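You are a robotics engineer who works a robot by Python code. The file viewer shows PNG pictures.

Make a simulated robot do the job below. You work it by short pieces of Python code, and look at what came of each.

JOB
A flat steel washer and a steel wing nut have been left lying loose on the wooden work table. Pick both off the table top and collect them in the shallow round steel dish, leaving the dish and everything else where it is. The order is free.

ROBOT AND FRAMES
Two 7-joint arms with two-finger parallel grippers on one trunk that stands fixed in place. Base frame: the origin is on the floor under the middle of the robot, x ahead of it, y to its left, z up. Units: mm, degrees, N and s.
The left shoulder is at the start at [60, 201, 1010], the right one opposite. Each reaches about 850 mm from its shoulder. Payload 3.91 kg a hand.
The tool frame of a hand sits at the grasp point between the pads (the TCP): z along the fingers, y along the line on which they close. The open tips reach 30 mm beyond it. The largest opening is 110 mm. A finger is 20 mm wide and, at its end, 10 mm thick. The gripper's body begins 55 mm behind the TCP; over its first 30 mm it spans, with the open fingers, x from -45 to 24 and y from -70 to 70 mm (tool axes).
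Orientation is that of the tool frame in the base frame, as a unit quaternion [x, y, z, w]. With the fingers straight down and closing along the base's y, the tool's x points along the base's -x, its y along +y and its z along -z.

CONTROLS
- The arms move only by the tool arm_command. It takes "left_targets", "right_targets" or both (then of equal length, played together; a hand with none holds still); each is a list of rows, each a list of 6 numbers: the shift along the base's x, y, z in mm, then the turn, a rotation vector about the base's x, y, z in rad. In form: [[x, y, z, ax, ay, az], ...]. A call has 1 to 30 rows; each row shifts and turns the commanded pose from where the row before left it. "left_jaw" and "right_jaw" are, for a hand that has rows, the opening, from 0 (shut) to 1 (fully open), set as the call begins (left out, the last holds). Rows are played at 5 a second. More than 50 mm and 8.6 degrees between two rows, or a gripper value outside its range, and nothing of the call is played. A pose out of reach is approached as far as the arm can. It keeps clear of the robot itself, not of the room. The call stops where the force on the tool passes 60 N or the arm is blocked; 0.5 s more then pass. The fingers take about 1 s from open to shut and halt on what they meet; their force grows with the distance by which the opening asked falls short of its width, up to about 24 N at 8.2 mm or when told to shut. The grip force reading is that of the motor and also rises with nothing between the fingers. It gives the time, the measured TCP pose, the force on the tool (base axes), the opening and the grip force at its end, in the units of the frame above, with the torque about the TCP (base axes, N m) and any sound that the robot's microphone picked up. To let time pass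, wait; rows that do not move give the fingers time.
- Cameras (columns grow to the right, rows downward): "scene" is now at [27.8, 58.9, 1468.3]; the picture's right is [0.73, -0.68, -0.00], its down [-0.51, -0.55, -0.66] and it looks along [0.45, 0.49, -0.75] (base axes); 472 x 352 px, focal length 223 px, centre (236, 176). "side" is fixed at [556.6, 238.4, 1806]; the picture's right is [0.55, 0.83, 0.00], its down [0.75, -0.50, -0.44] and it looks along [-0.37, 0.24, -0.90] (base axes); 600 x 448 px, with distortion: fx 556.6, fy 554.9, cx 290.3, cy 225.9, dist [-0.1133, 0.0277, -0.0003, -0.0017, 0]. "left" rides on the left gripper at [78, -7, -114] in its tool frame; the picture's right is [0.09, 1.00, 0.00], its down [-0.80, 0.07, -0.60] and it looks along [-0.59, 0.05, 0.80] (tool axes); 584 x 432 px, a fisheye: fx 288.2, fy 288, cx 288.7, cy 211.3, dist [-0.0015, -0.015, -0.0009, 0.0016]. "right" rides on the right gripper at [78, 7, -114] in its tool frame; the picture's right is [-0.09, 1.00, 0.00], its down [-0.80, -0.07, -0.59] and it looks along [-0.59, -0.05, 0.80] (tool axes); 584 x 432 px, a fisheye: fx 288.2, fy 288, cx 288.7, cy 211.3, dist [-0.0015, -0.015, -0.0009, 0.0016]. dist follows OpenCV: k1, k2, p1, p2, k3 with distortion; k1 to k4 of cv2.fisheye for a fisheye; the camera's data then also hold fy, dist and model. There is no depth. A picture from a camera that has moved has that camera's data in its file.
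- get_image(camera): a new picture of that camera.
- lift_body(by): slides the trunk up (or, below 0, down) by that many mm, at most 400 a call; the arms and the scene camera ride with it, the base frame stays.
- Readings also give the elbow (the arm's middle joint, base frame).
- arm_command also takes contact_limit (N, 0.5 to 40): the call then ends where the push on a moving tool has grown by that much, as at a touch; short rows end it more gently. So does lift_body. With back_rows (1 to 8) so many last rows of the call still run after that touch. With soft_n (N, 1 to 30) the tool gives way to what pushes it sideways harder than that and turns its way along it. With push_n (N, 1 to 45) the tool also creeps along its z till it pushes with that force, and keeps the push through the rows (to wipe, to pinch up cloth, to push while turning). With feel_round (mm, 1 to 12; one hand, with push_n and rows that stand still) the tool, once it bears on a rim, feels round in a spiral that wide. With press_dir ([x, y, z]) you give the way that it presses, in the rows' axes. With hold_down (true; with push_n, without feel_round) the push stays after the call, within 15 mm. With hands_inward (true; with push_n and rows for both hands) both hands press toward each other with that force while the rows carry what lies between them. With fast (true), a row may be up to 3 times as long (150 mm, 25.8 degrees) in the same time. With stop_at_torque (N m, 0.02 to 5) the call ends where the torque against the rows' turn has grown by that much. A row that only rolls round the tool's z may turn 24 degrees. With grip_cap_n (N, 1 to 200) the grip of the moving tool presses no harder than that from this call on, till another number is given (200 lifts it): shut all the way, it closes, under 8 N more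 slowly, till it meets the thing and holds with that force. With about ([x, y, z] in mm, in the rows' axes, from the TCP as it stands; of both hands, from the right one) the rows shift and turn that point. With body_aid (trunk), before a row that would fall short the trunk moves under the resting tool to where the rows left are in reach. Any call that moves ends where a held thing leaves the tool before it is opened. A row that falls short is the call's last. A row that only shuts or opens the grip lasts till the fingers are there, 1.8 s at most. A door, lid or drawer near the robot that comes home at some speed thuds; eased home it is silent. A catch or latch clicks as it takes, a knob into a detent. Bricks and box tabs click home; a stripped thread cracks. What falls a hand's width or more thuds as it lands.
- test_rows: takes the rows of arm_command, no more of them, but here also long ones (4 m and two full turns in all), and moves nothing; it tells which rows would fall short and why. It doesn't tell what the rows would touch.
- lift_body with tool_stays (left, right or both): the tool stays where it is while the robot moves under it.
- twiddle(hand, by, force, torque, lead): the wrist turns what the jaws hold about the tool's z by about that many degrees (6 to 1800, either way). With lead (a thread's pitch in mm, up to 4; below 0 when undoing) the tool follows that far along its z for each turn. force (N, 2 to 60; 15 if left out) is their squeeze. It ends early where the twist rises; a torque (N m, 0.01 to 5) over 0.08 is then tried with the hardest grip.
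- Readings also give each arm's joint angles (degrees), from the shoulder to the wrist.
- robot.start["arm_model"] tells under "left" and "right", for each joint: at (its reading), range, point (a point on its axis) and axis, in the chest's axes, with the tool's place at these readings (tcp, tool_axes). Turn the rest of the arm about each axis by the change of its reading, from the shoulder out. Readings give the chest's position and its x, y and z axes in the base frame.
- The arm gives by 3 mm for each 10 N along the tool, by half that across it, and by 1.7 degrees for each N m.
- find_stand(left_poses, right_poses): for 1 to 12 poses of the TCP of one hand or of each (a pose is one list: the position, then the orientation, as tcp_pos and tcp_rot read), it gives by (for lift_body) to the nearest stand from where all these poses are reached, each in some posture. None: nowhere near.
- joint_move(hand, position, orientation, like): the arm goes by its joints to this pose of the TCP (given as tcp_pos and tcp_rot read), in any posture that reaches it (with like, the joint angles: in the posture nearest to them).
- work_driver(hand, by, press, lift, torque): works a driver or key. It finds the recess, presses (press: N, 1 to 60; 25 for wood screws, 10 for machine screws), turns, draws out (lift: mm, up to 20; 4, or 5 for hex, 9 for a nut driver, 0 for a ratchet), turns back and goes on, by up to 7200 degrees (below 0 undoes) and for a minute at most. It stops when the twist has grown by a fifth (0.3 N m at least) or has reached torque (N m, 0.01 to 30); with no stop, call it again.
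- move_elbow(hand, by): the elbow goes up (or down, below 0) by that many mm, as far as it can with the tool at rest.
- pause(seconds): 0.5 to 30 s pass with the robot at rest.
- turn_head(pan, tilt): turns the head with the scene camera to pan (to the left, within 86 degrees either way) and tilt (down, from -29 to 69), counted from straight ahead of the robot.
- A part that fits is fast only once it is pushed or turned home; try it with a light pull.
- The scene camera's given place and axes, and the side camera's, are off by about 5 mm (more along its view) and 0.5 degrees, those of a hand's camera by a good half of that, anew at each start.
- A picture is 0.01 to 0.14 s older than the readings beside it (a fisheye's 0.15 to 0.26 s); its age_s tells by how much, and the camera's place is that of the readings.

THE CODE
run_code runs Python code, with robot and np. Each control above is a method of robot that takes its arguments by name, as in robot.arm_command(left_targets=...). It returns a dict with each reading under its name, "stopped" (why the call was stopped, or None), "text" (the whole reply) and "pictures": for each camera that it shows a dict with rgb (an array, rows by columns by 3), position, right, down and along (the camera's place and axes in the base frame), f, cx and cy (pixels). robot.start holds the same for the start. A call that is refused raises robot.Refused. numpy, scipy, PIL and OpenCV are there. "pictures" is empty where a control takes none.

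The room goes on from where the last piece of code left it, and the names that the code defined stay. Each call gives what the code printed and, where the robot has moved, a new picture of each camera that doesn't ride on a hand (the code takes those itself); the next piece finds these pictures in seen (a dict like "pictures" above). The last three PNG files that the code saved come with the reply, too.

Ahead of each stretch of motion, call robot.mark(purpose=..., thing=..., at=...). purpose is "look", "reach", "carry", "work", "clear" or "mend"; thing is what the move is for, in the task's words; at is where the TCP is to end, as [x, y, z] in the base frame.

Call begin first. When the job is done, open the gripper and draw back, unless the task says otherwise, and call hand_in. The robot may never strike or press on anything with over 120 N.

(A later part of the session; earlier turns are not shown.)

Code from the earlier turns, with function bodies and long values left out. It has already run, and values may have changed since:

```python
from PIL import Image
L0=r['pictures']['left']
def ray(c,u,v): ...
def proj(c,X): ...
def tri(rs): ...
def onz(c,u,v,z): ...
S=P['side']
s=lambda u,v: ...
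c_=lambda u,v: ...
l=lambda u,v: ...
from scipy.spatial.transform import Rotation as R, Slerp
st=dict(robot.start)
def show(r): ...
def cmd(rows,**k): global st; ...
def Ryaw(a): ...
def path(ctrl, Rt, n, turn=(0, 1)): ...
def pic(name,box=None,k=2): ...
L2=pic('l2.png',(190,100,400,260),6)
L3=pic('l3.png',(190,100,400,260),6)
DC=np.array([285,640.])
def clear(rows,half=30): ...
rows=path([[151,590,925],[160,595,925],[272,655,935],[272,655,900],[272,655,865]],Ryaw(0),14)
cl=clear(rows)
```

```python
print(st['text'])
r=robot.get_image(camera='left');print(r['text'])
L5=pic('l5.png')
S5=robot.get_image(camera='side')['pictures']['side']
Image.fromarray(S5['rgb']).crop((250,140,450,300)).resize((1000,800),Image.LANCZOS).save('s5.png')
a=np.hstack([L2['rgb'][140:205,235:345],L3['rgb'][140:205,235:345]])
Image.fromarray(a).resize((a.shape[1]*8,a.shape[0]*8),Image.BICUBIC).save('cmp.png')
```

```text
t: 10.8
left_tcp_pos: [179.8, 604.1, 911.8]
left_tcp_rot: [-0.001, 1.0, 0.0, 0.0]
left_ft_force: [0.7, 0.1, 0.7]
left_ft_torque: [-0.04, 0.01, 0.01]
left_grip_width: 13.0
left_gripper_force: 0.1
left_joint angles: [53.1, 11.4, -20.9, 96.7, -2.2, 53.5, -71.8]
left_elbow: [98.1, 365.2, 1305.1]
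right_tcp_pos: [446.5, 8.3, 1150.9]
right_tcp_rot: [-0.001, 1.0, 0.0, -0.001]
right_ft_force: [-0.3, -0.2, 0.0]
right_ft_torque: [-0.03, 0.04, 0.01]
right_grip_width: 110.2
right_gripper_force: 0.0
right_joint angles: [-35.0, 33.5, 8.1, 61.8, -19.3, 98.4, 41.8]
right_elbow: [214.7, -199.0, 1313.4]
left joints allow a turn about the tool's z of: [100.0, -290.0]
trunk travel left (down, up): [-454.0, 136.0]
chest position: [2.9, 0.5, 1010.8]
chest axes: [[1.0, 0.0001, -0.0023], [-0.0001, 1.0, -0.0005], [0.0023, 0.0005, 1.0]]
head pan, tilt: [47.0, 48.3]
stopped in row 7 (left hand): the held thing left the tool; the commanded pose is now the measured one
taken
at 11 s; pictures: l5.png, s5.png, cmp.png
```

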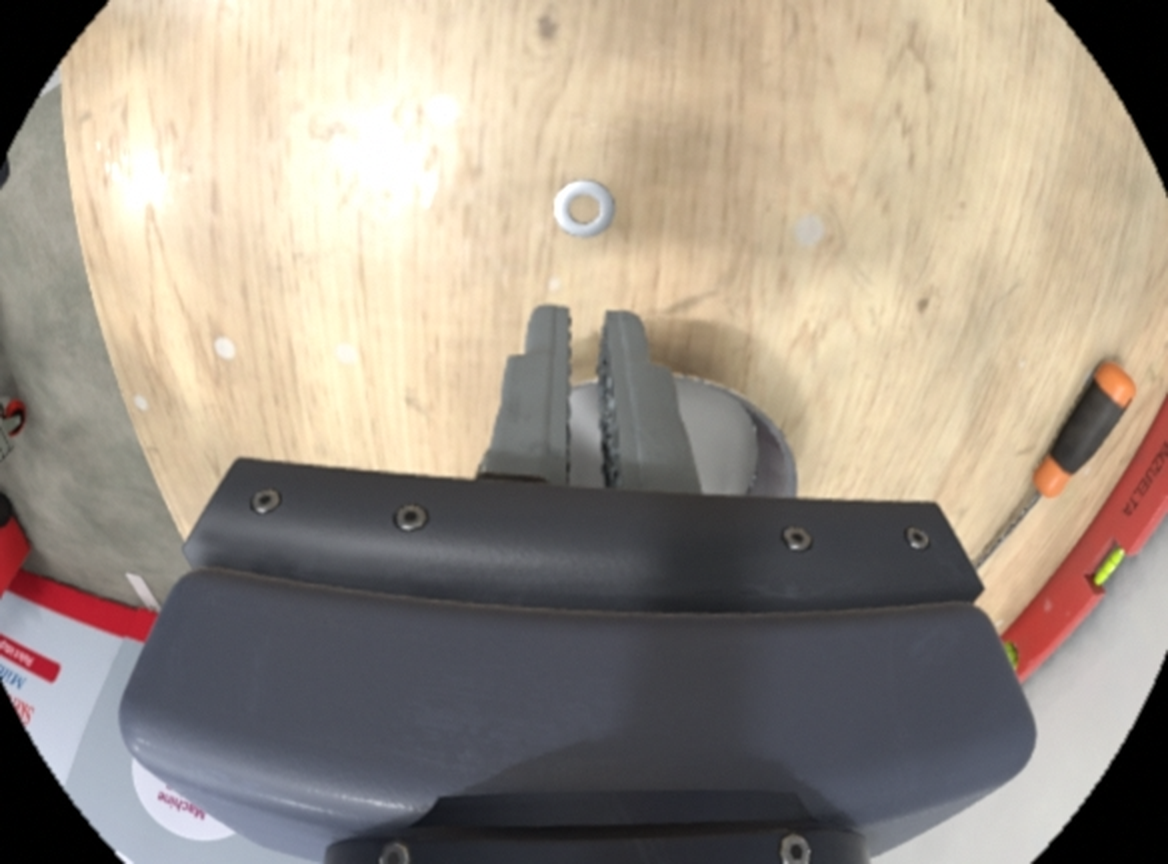

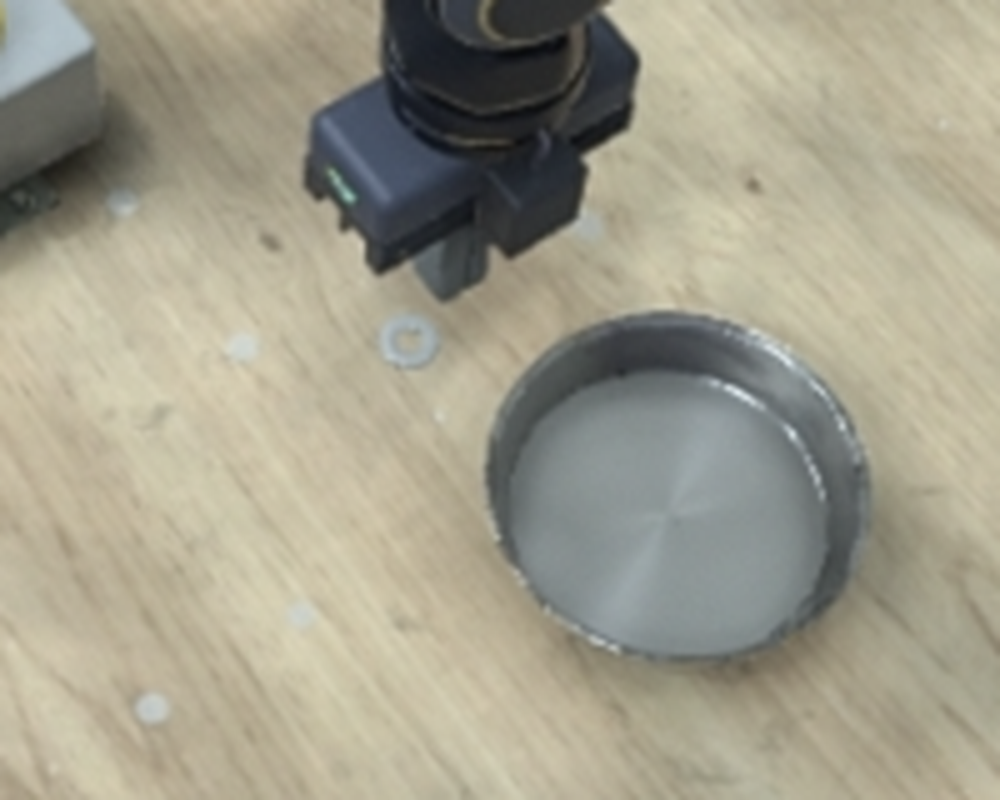

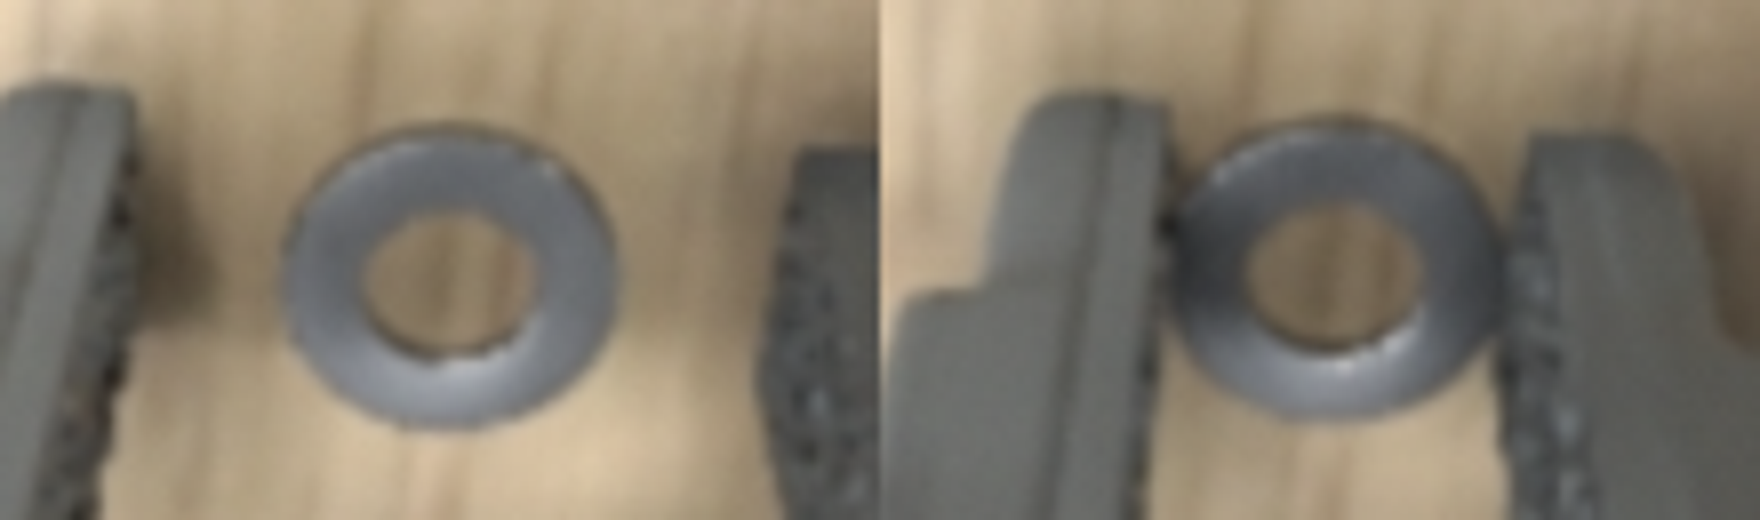

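```python
W=onz(L5,*l(584,208.5),802)+[1.2,-2.0,0];print(W, onz(S5,250+409/5-.5,140+341/5-.5,802)-onz(S,*s(368,239),802)+[153,590.2,0], L5['position'])
robot.mark(purpose='mend',thing='flat steel washer',at=[float(W[0]),float(W[1]),829.5])
cmd(path([[W[0],W[1],890],[W[0],W[1],841]],Ryaw(0),7),left_jaw=0.32)
L6=pic('l6.png',(190,100,400,260),6)
```

```text
[163.26826372 602.05746976 802.        ] [162.99643486 603.65983448   0.        ] [ 102.9  596.9 1026.7]
stopped: None t 13.0 pos [163.5, 602.6, 840.6] rot [-0.001, 1.0, -0.001, -0.002] F [0.5, -0.4, -0.2] T [0.01, -0.02, -0.01] w 35.3 gf 0.0
at 13 s; pictures: scene, side, l6.png
```

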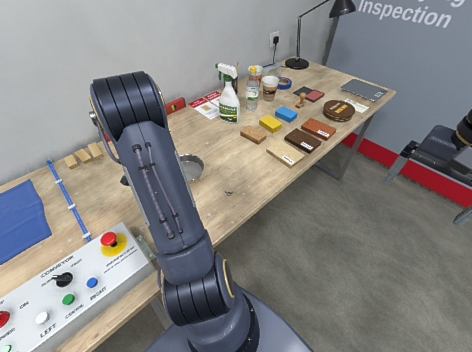

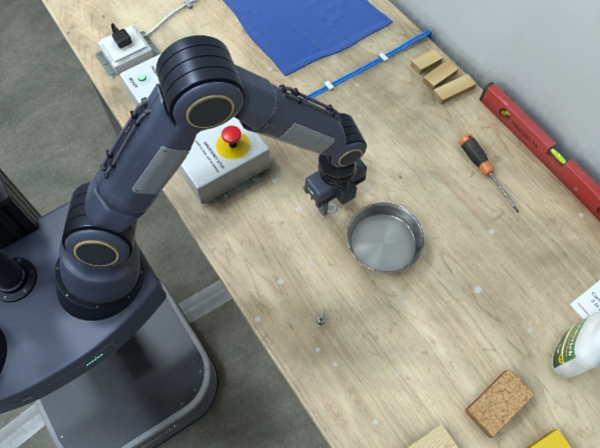

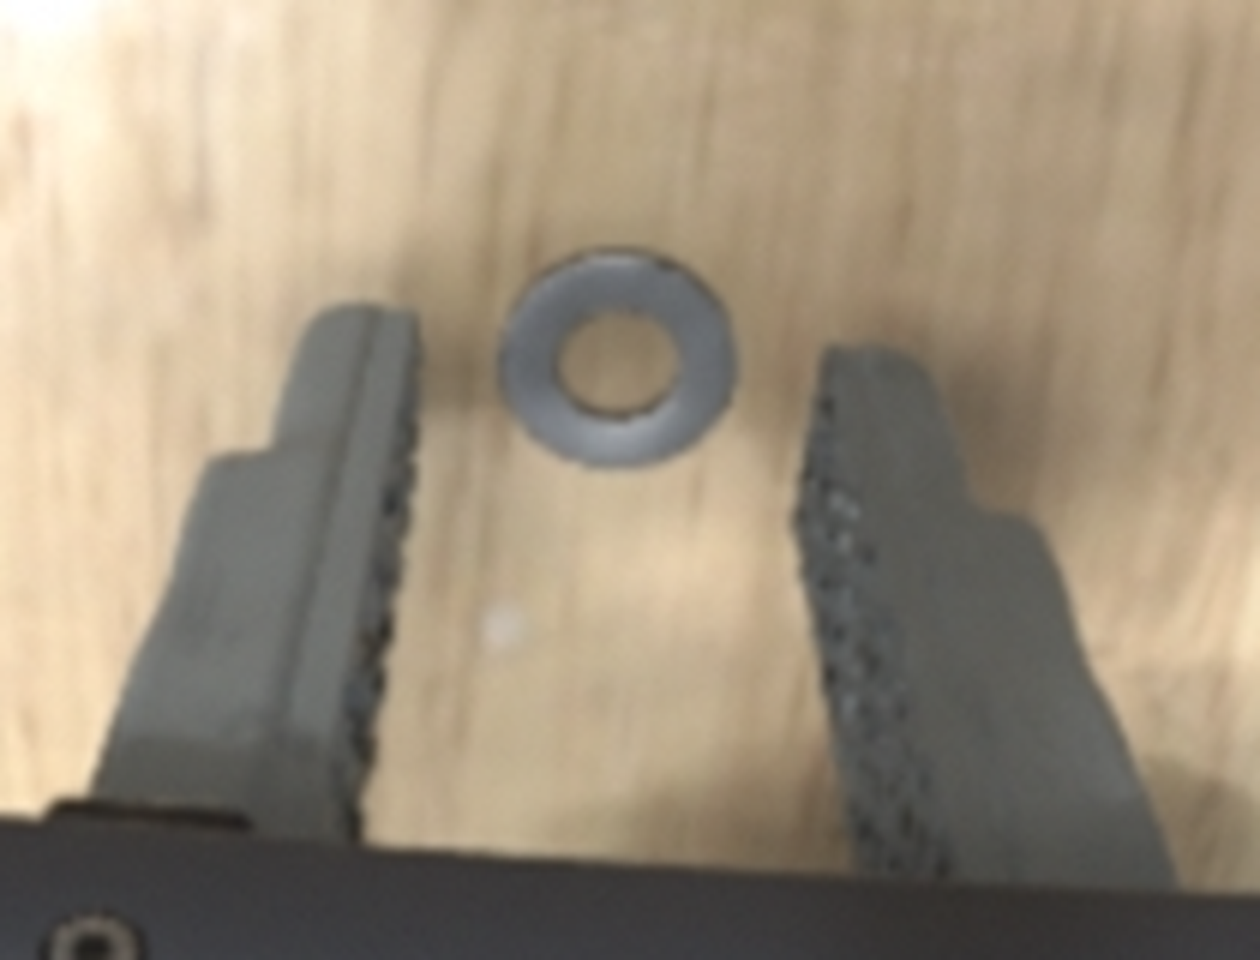

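```python
z6=lambda u,v:(190+u/6-.5,100+v/6-.5)
W=onz(L6,*z6(618,360),802)+[1.2,-2.0,0];print(W,onz(L2,*z6(608,451),802))
rv=(Ryaw(0)*R.from_quat(st['left_tcp_rot']).inv()).as_rotvec()
rows=[[0,0,-5,*rv],[0,0,-3,0,0,0]]+[[0,0,-1,0,0,0]]*8
cmd(rows,contact_limit=5)
L7=pic('l7.png',(190,100,400,260),6)
```

```text
[161.39018476 603.81379944 802.        ] [151.8145579  591.10984037 802.        ]
stopped: stopped in row 9 (left hand): the force on the tool changed by as much as was asked; the commanded pose now lies on the row's line, as far along as the tool got t 15.3 pos [162.4, 601.9, 830.0] rot [-0.001, 1.0, 0.001, 0.0] F [0.1, -0.8, 2.1] T [-0.04, 0.0, -0.01] w 35.3 gf 0.0
at 15 s; pictures: scene, side, l7.png
```

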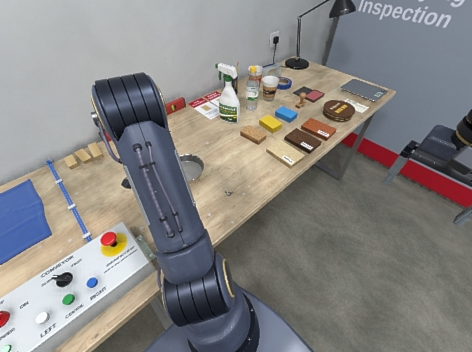

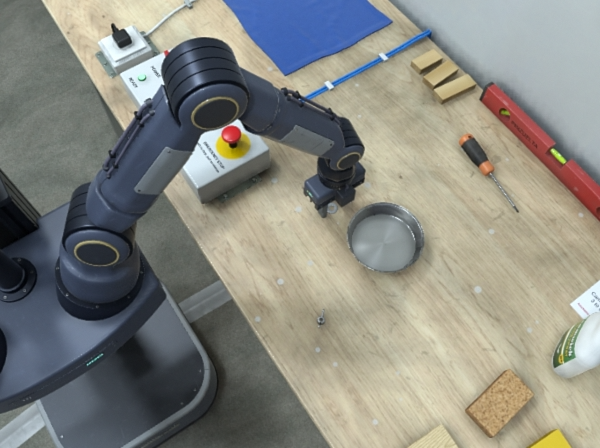

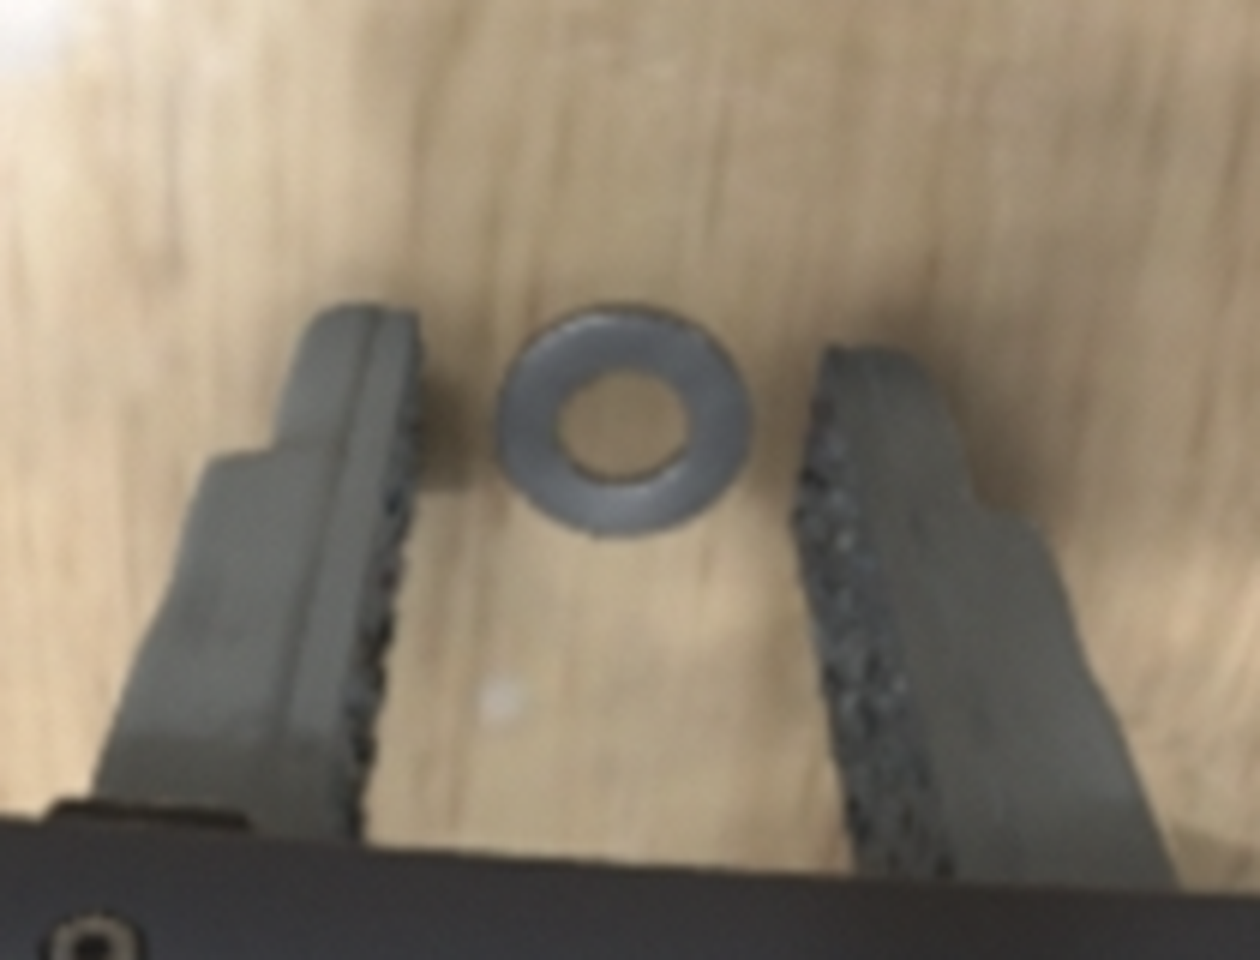

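```python
cmd([[0,0.4,-0.7,0,0,0]]+[[0]*6]*7,left_jaw=0,grip_cap_n=5)
L8=pic('l8.png',(190,100,400,260),6)
```

```text
stopped: None t 18.0 pos [162.4, 602.3, 830.0] rot [-0.001, 1.0, 0.0, 0.0] F [-0.3, 0.9, 2.0] T [0.04, 0.03, 0.0] w 23.1 gf 5.0
at 18 s; pictures: scene, side, l8.png
```

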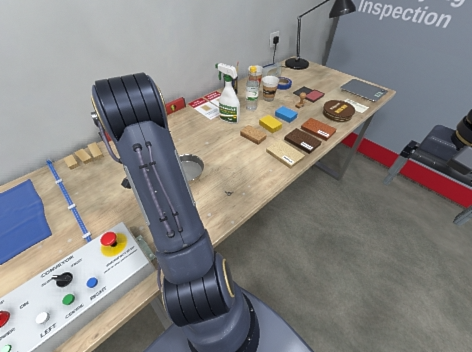

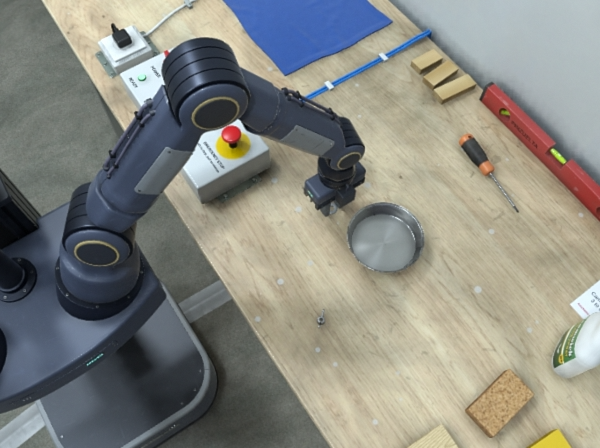

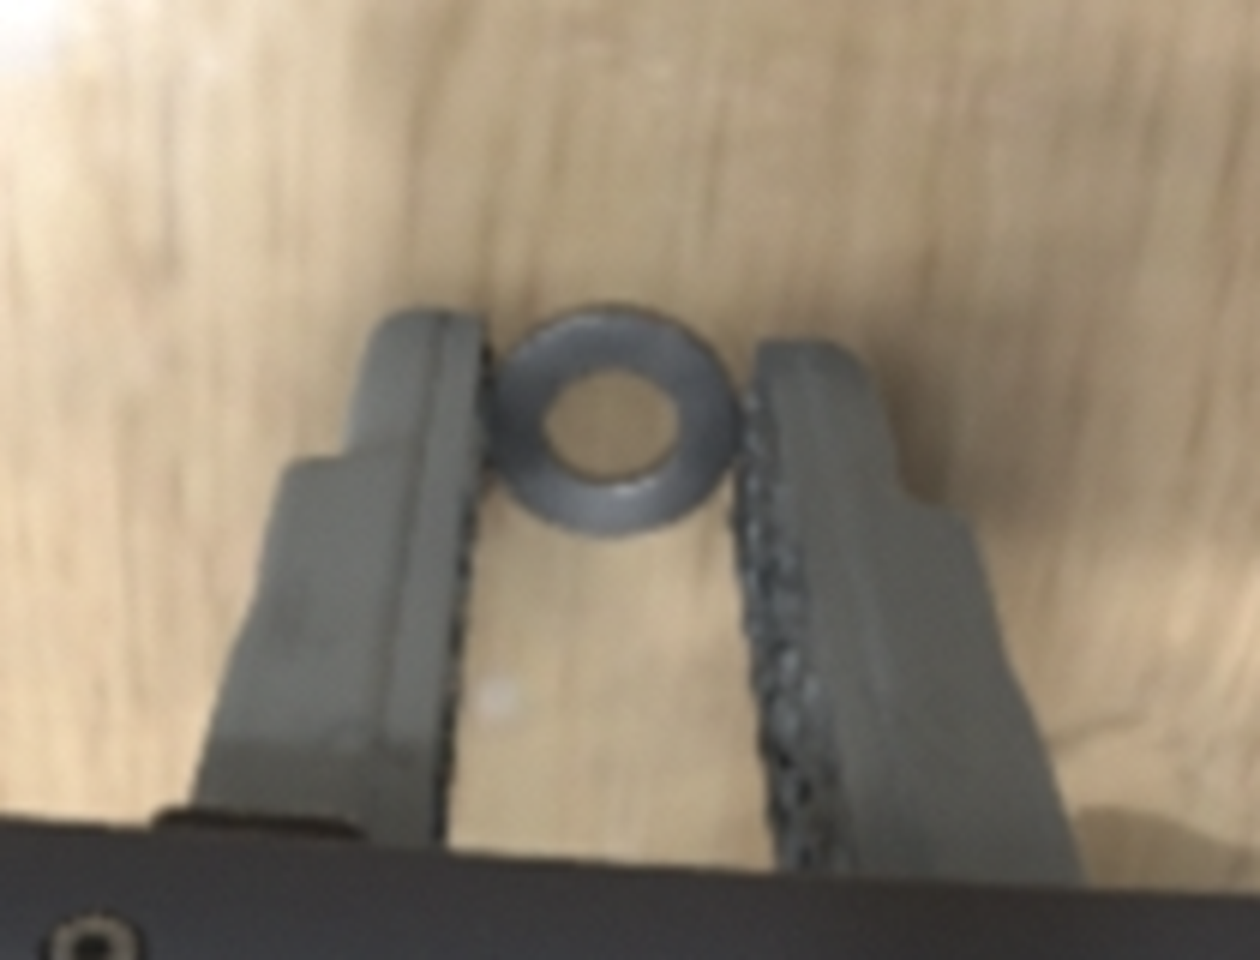

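```python
robot.mark(purpose='carry',thing='flat steel washer',at=[272,655,833])
cmd([[0,0,d,0,0,0] for d in (1,1,1.5,2,2,1.5)])
L9=pic('l9.png',(190,100,400,260),6)
import time;time.sleep(1.5)
L10=robot.get_image(camera='left')['pictures']['left']
a=np.hstack([c['rgb'][140:205,255:330] for c in (L8,L9,L10)])
Image.fromarray(a).resize((a.shape[1]*8,a.shape[0]*8),Image.BICUBIC).save('cmp.png')
```

```text
stopped: None t 19.5 pos [163.6, 602.2, 839.3] rot [-0.001, 1.0, 0.0, 0.0] F [0.5, 0.0, 0.1] T [0.02, 0.0, -0.01] w 23.1 gf 5.5
at 20 s; pictures: scene, side, l9.png, cmp.png
```

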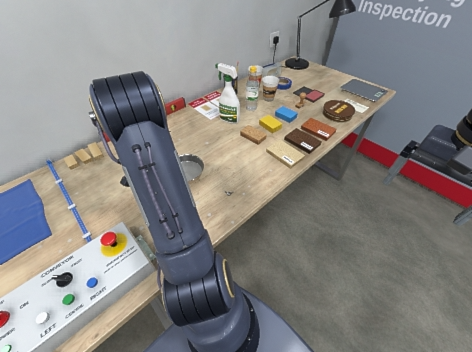

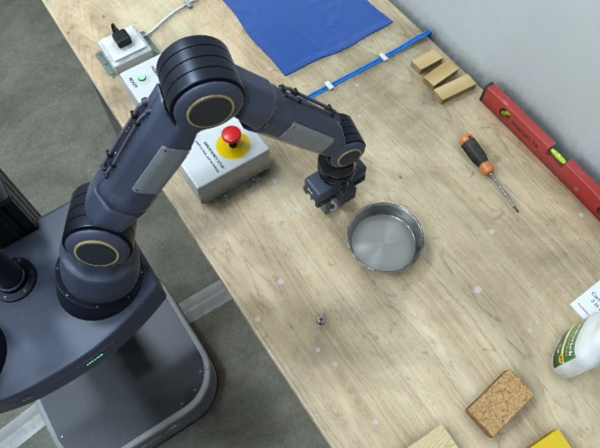

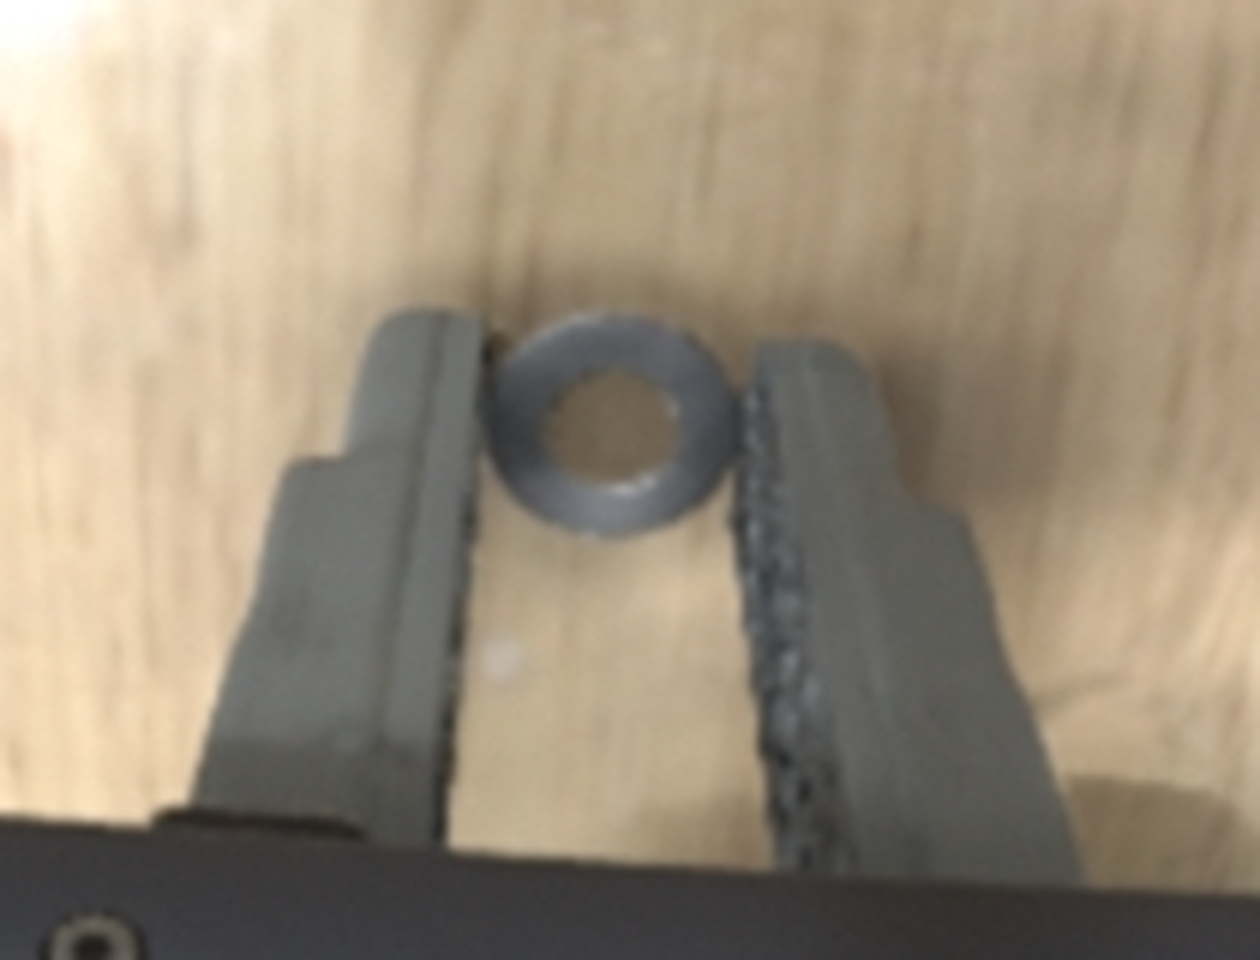

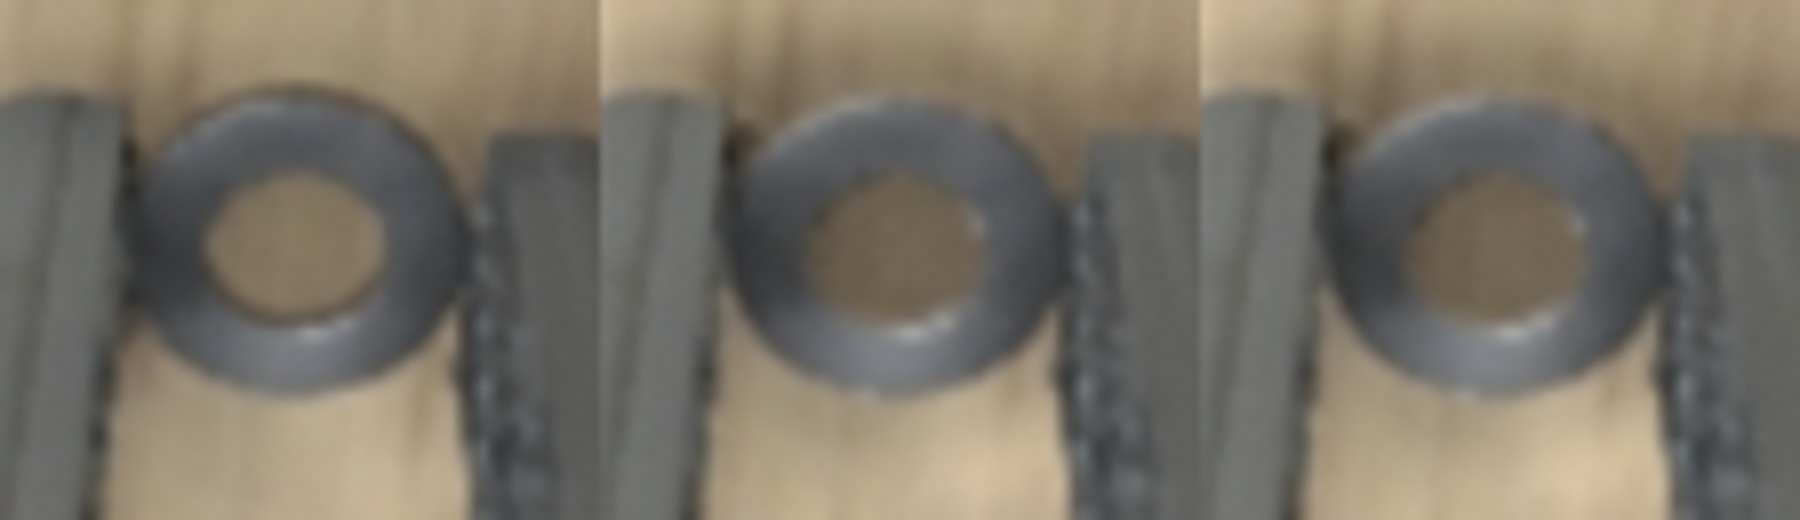

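```python
rows=path([[163.6,602.2,895],[165,603,900],[270,652,905],[270,652,890],[270,652,848]],Ryaw(0),16)
cl=clear(rows,27);print(cl)
if cl>12:
    cmd(rows)
    L11=pic('l11.png')
```

```text
[[164.0, 602.0, 844.0, 127.0], [164.0, 602.0, 850.0, 127.0], [164.0, 603.0, 860.0, 126.0], [167.0, 604.0, 871.0, 124.0], [173.0, 607.0, 882.0, 117.0], [185.0, 612.0, 890.0, 104.0], [199.0, 619.0, 894.0, 89.0], [213.0, 626.0, 896.0, 73.0], [228.0, 633.0, 895.0, 57.0], [243.0, 639.0, 893.0, 42.0], [255.0, 645.0, 888.0, 30.0], [265.0, 649.0, 879.0, 23.0], [269.0, 651.0, 868.0, 20.0], [270.0, 652.0, 859.0, 19.0], [270.0, 652.0, 852.0, 19.0], [270.0, 652.0, 848.0, 19.0]]
23.98239656547878
stopped: None t 23.0 pos [270.2, 651.5, 847.1] rot [0.004, 1.0, 0.003, 0.002] F [-0.2, 0.0, 0.2] T [-0.03, 0.0, -0.03] w 23.1 gf 5.5
at 23 s; pictures: scene, side, l11.png
```

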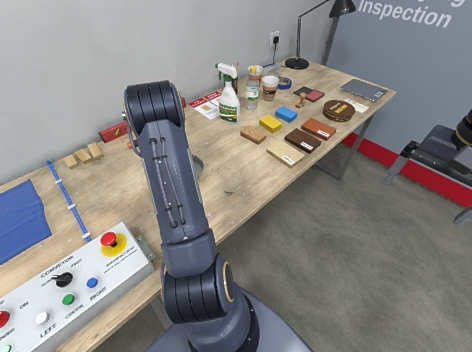

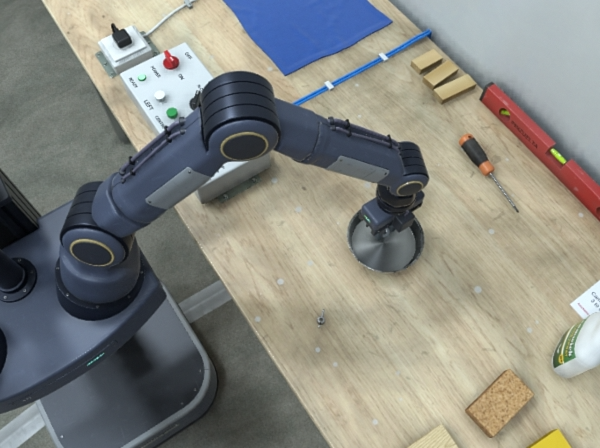

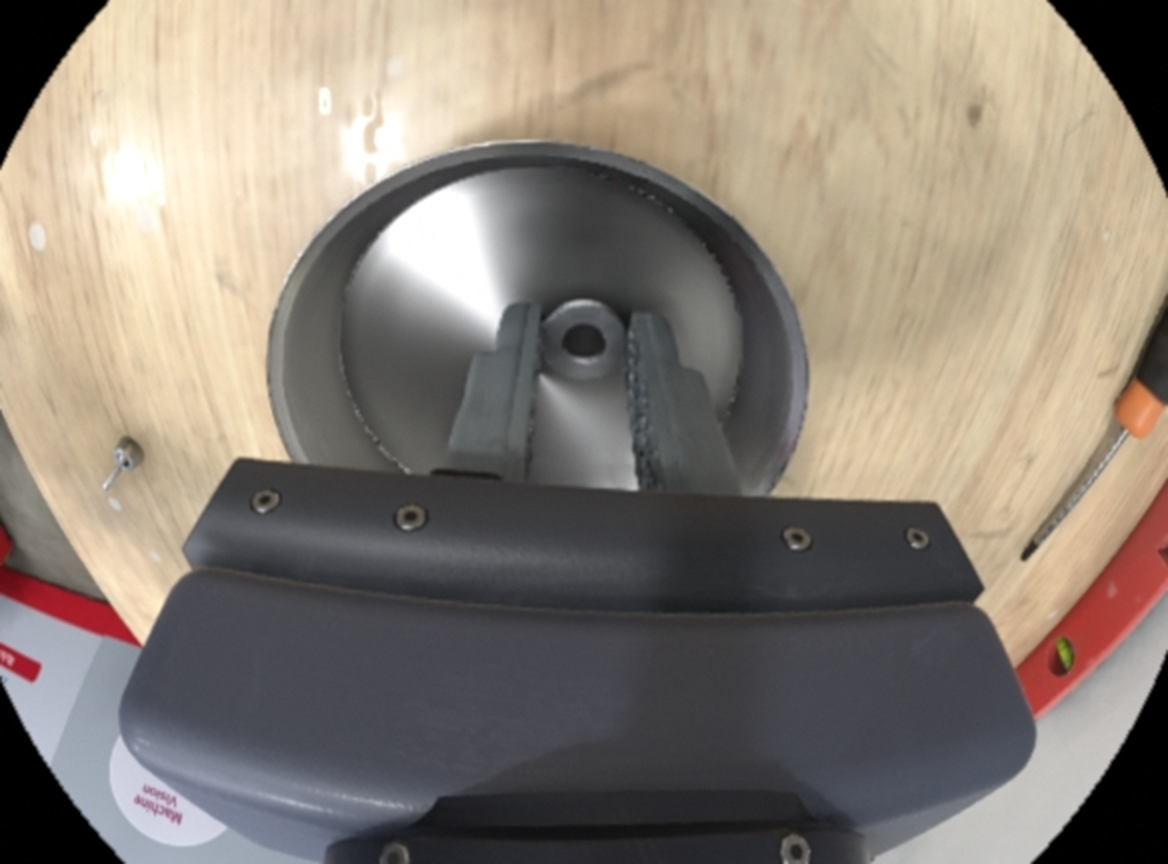

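```python
cmd([[0,0,-d,0,0,0] for d in (5,4,2,1.5,1,1,0.7)],contact_limit=2.5)
robot.mark(purpose='clear',thing='flat steel washer',at=[270,652,890])
cmd([[0]*6],left_jaw=0.34)
L12=pic('l12.png')
print(tri([ray(L11,*l(126,459)),ray(L0,*l(535,365))]))
print(tri([ray(L11,*l(105,488)),ray(L0,*l(521,381))]))
for cam,f,a,b in((S,s,(367,752),(345,833)),(L0,l,(549,363),(521,381))):
    A=onz(cam,*f(*a),818);B=onz(cam,*f(*b),818);d=B-A;print((A+B)/2,np.degrees(np.arctan2(d[1],d[0])),np.linalg.norm(d))
```

```text
stopped: stopped in row 3 (left hand): the force on the tool changed by as much as was asked; the commanded pose now lies on the row's line, as far along as the tool got t 24.0 pos [269.8, 651.5, 843.2] rot [0.004, 1.0, 0.002, 0.002] F [0.3, 0.2, -0.1] T [-0.02, -0.01, -0.01] w 23.1 gf 5.7
stopped: None t 24.8 pos [269.8, 651.2, 844.4] rot [0.004, 1.0, 0.002, 0.001] F [-0.4, -0.1, 0.0] T [0.02, 0.01, 0.02] w 37.1 gf 0.1
(array([346.35705295, 446.70946585, 801.91665821]), [0.3, 0.3])
(array([356.39831775, 434.87843713, 814.23594565]), [0.9, 0.9])
[342.39073284 446.90543563 818.        ] -49.29021166172717 32.05034960047882
[344.51712309 447.5331443  818.        ] -49.13585394677125 32.22000334341248
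at 25 s; pictures: scene, side, l12.png
```

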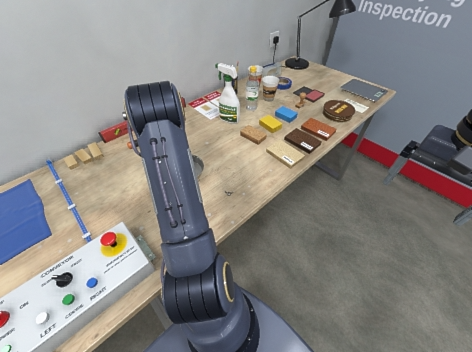

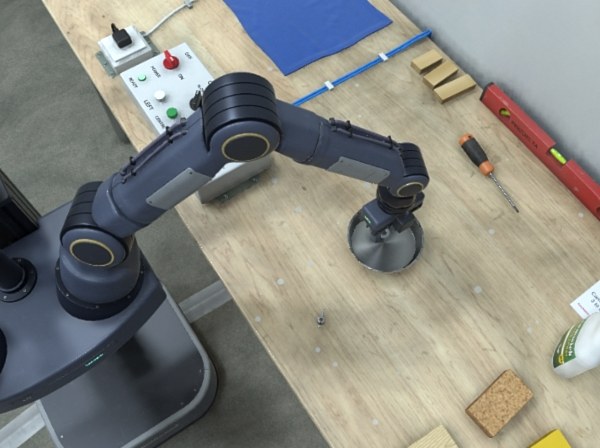

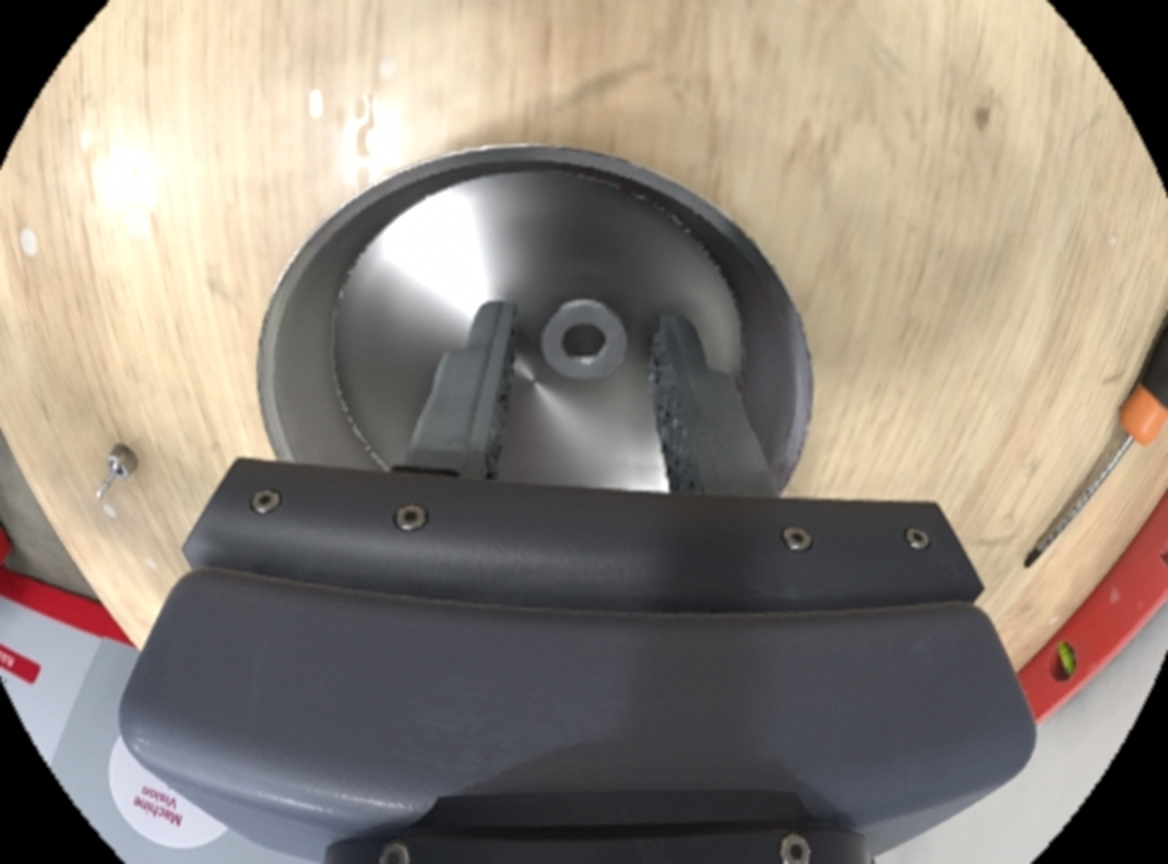

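```python
rows=path([[270,651,925],[270,651,925],[280,625,915],[345.5,446,925],[345.5,446,910],[345.5,446,866]],Ryaw(-49),15,turn=(0.08,0.92))
cl=clear(rows,36);print(cl,np.degrees(abs(rows[:,5]).max()))
t=robot.test_rows(left_targets=rows.tolist())['text'];print(t)
if cl>15 and 'every row' in t:
    robot.mark(purpose='reach',thing='steel wing nut',at=[345.5,446,831])
    cmd(rows)
    L13=pic('l13.png',(190,100,400,260),6)
```

```text
[[270.0, 651.0, 852.0, 19.0], [270.0, 651.0, 864.0, 19.0], [270.0, 651.0, 881.0, 18.0], [272.0, 646.0, 902.0, 15.0], [279.0, 628.0, 915.0, 14.0], [288.0, 603.0, 918.0, 37.0], [298.0, 576.0, 918.0, 65.0], [308.0, 549.0, 917.0, 93.0], [317.0, 523.0, 916.0, 122.0], [326.0, 498.0, 912.0, 148.0], [335.0, 476.0, 907.0, 172.0], [341.0, 458.0, 899.0, 191.0], [345.0, 448.0, 886.0, 201.0], [345.0, 446.0, 874.0, 203.0], [346.0, 446.0, 866.0, 203.0]]
47.46408595319633 5.493459962645452
every row is in reach
stopped: None t 28.3 pos [347.0, 445.7, 864.6] rot [0.412, 0.911, -0.003, -0.002] F [0.3, -0.4, -0.1] T [0.03, 0.04, 0.01] w 37.1 gf 0.1
at 28 s; pictures: scene, side, l13.png
```

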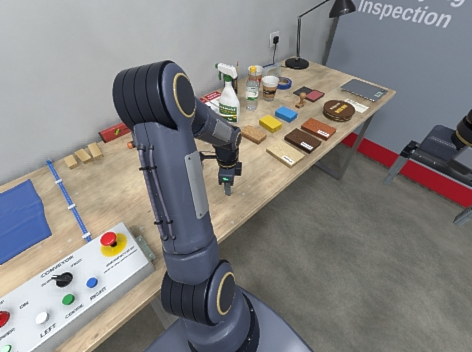

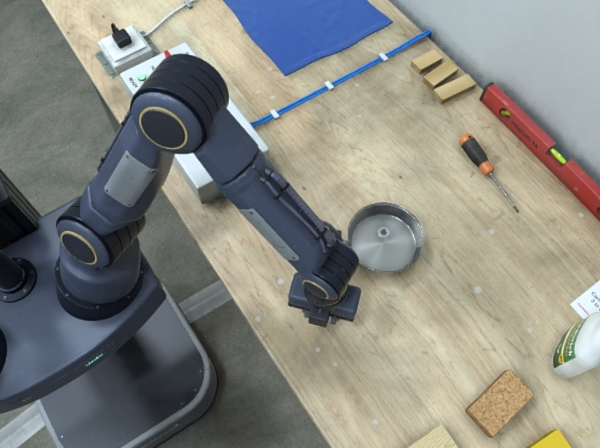

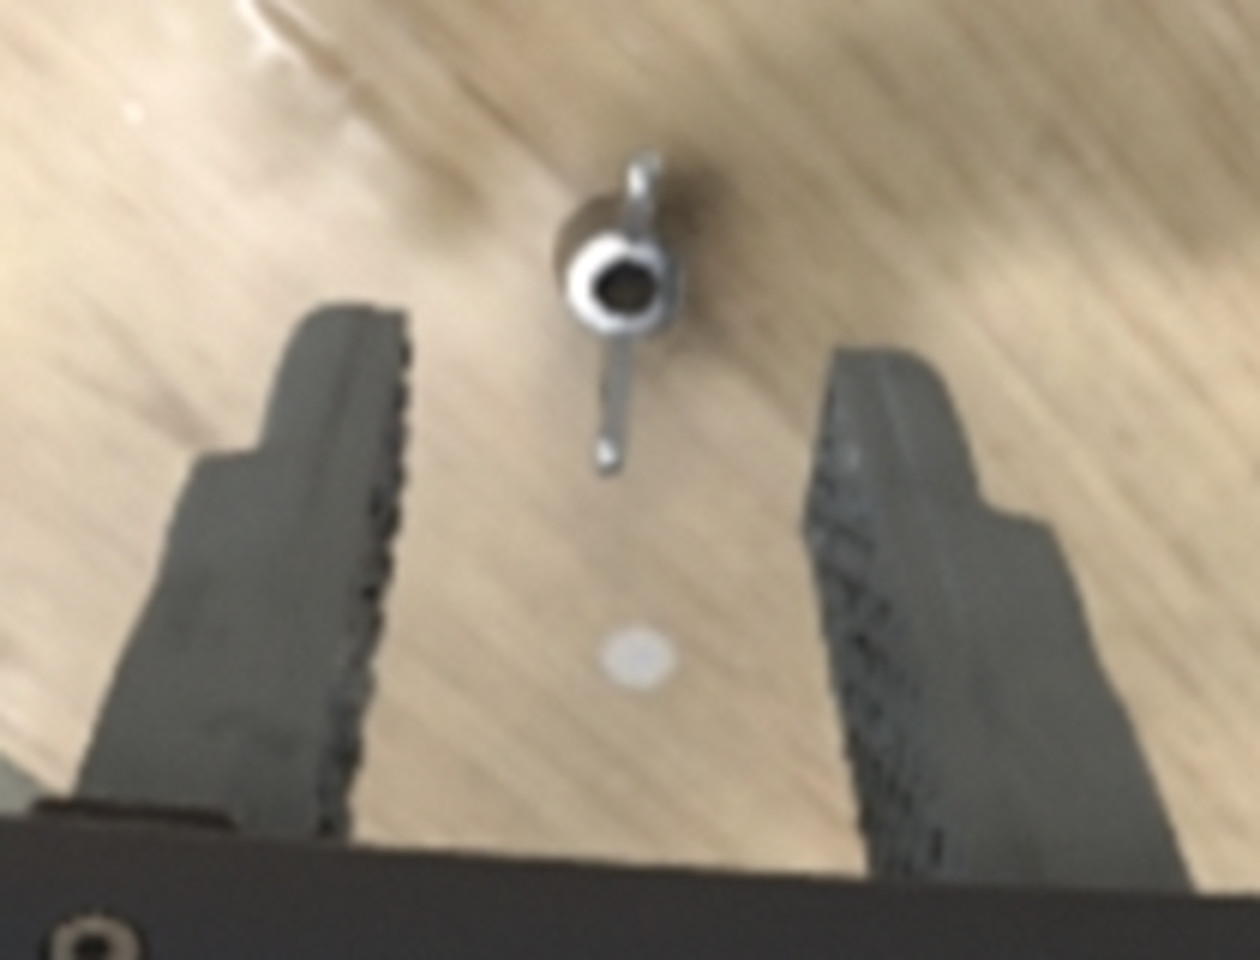

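```python
off=R.from_euler('z',-49,degrees=True).apply([1.2,-1.5,0])
N1=onz(L13,*z6(625,286),809)+off;N2=onz(L13,*z6(622,255),800)+off
A=onz(L13,*z6(642,172),816);B=onz(L13,*z6(608,458),816);d=B-A
print(N1,N2,(A+B)/2+off,np.degrees(np.arctan2(d[1],d[0])))
N=(N1+N2)/2
dl=N[:2]-np.array(st['left_tcp_pos'][:2]);print(dl)
if np.linalg.norm(dl)<7:
    rv=(Ryaw(-49.5)*R.from_quat(st['left_tcp_rot']).inv()).as_rotvec()
    dl=N[:2]-np.array([346.2,445.8])
    rows=[[dl[0],dl[1],-12,*rv],[0,0,-10,0,0,0],[0,0,-7,0,0,0],[0,0,-2.5,0,0,0],[0,0,-1.5,0,0,0]]
    cmd(rows,contact_limit=4)
    L14=pic('l14.png',(190,100,400,260),6)
Image.fromarray(seen['side']['rgb']).crop((330,190,440,290)).resize((990,900),Image.LANCZOS).save('s5.png')
```

```text
[344.78527898 450.65536885 809.        ] [344.71744328 450.35222886 800.        ] [345.30135254 450.01377438 816.        ] -49.13051742008309
[-2.24863887  4.80379885]
stopped: None t 30.2 pos [344.0, 451.9, 832.5] rot [0.419, 0.908, 0.0, 0.002] F [0.3, 0.3, 0.0] T [-0.02, -0.01, 0.0] w 37.1 gf 0.1
at 30 s; pictures: scene, side, l14.png, s5.png
```

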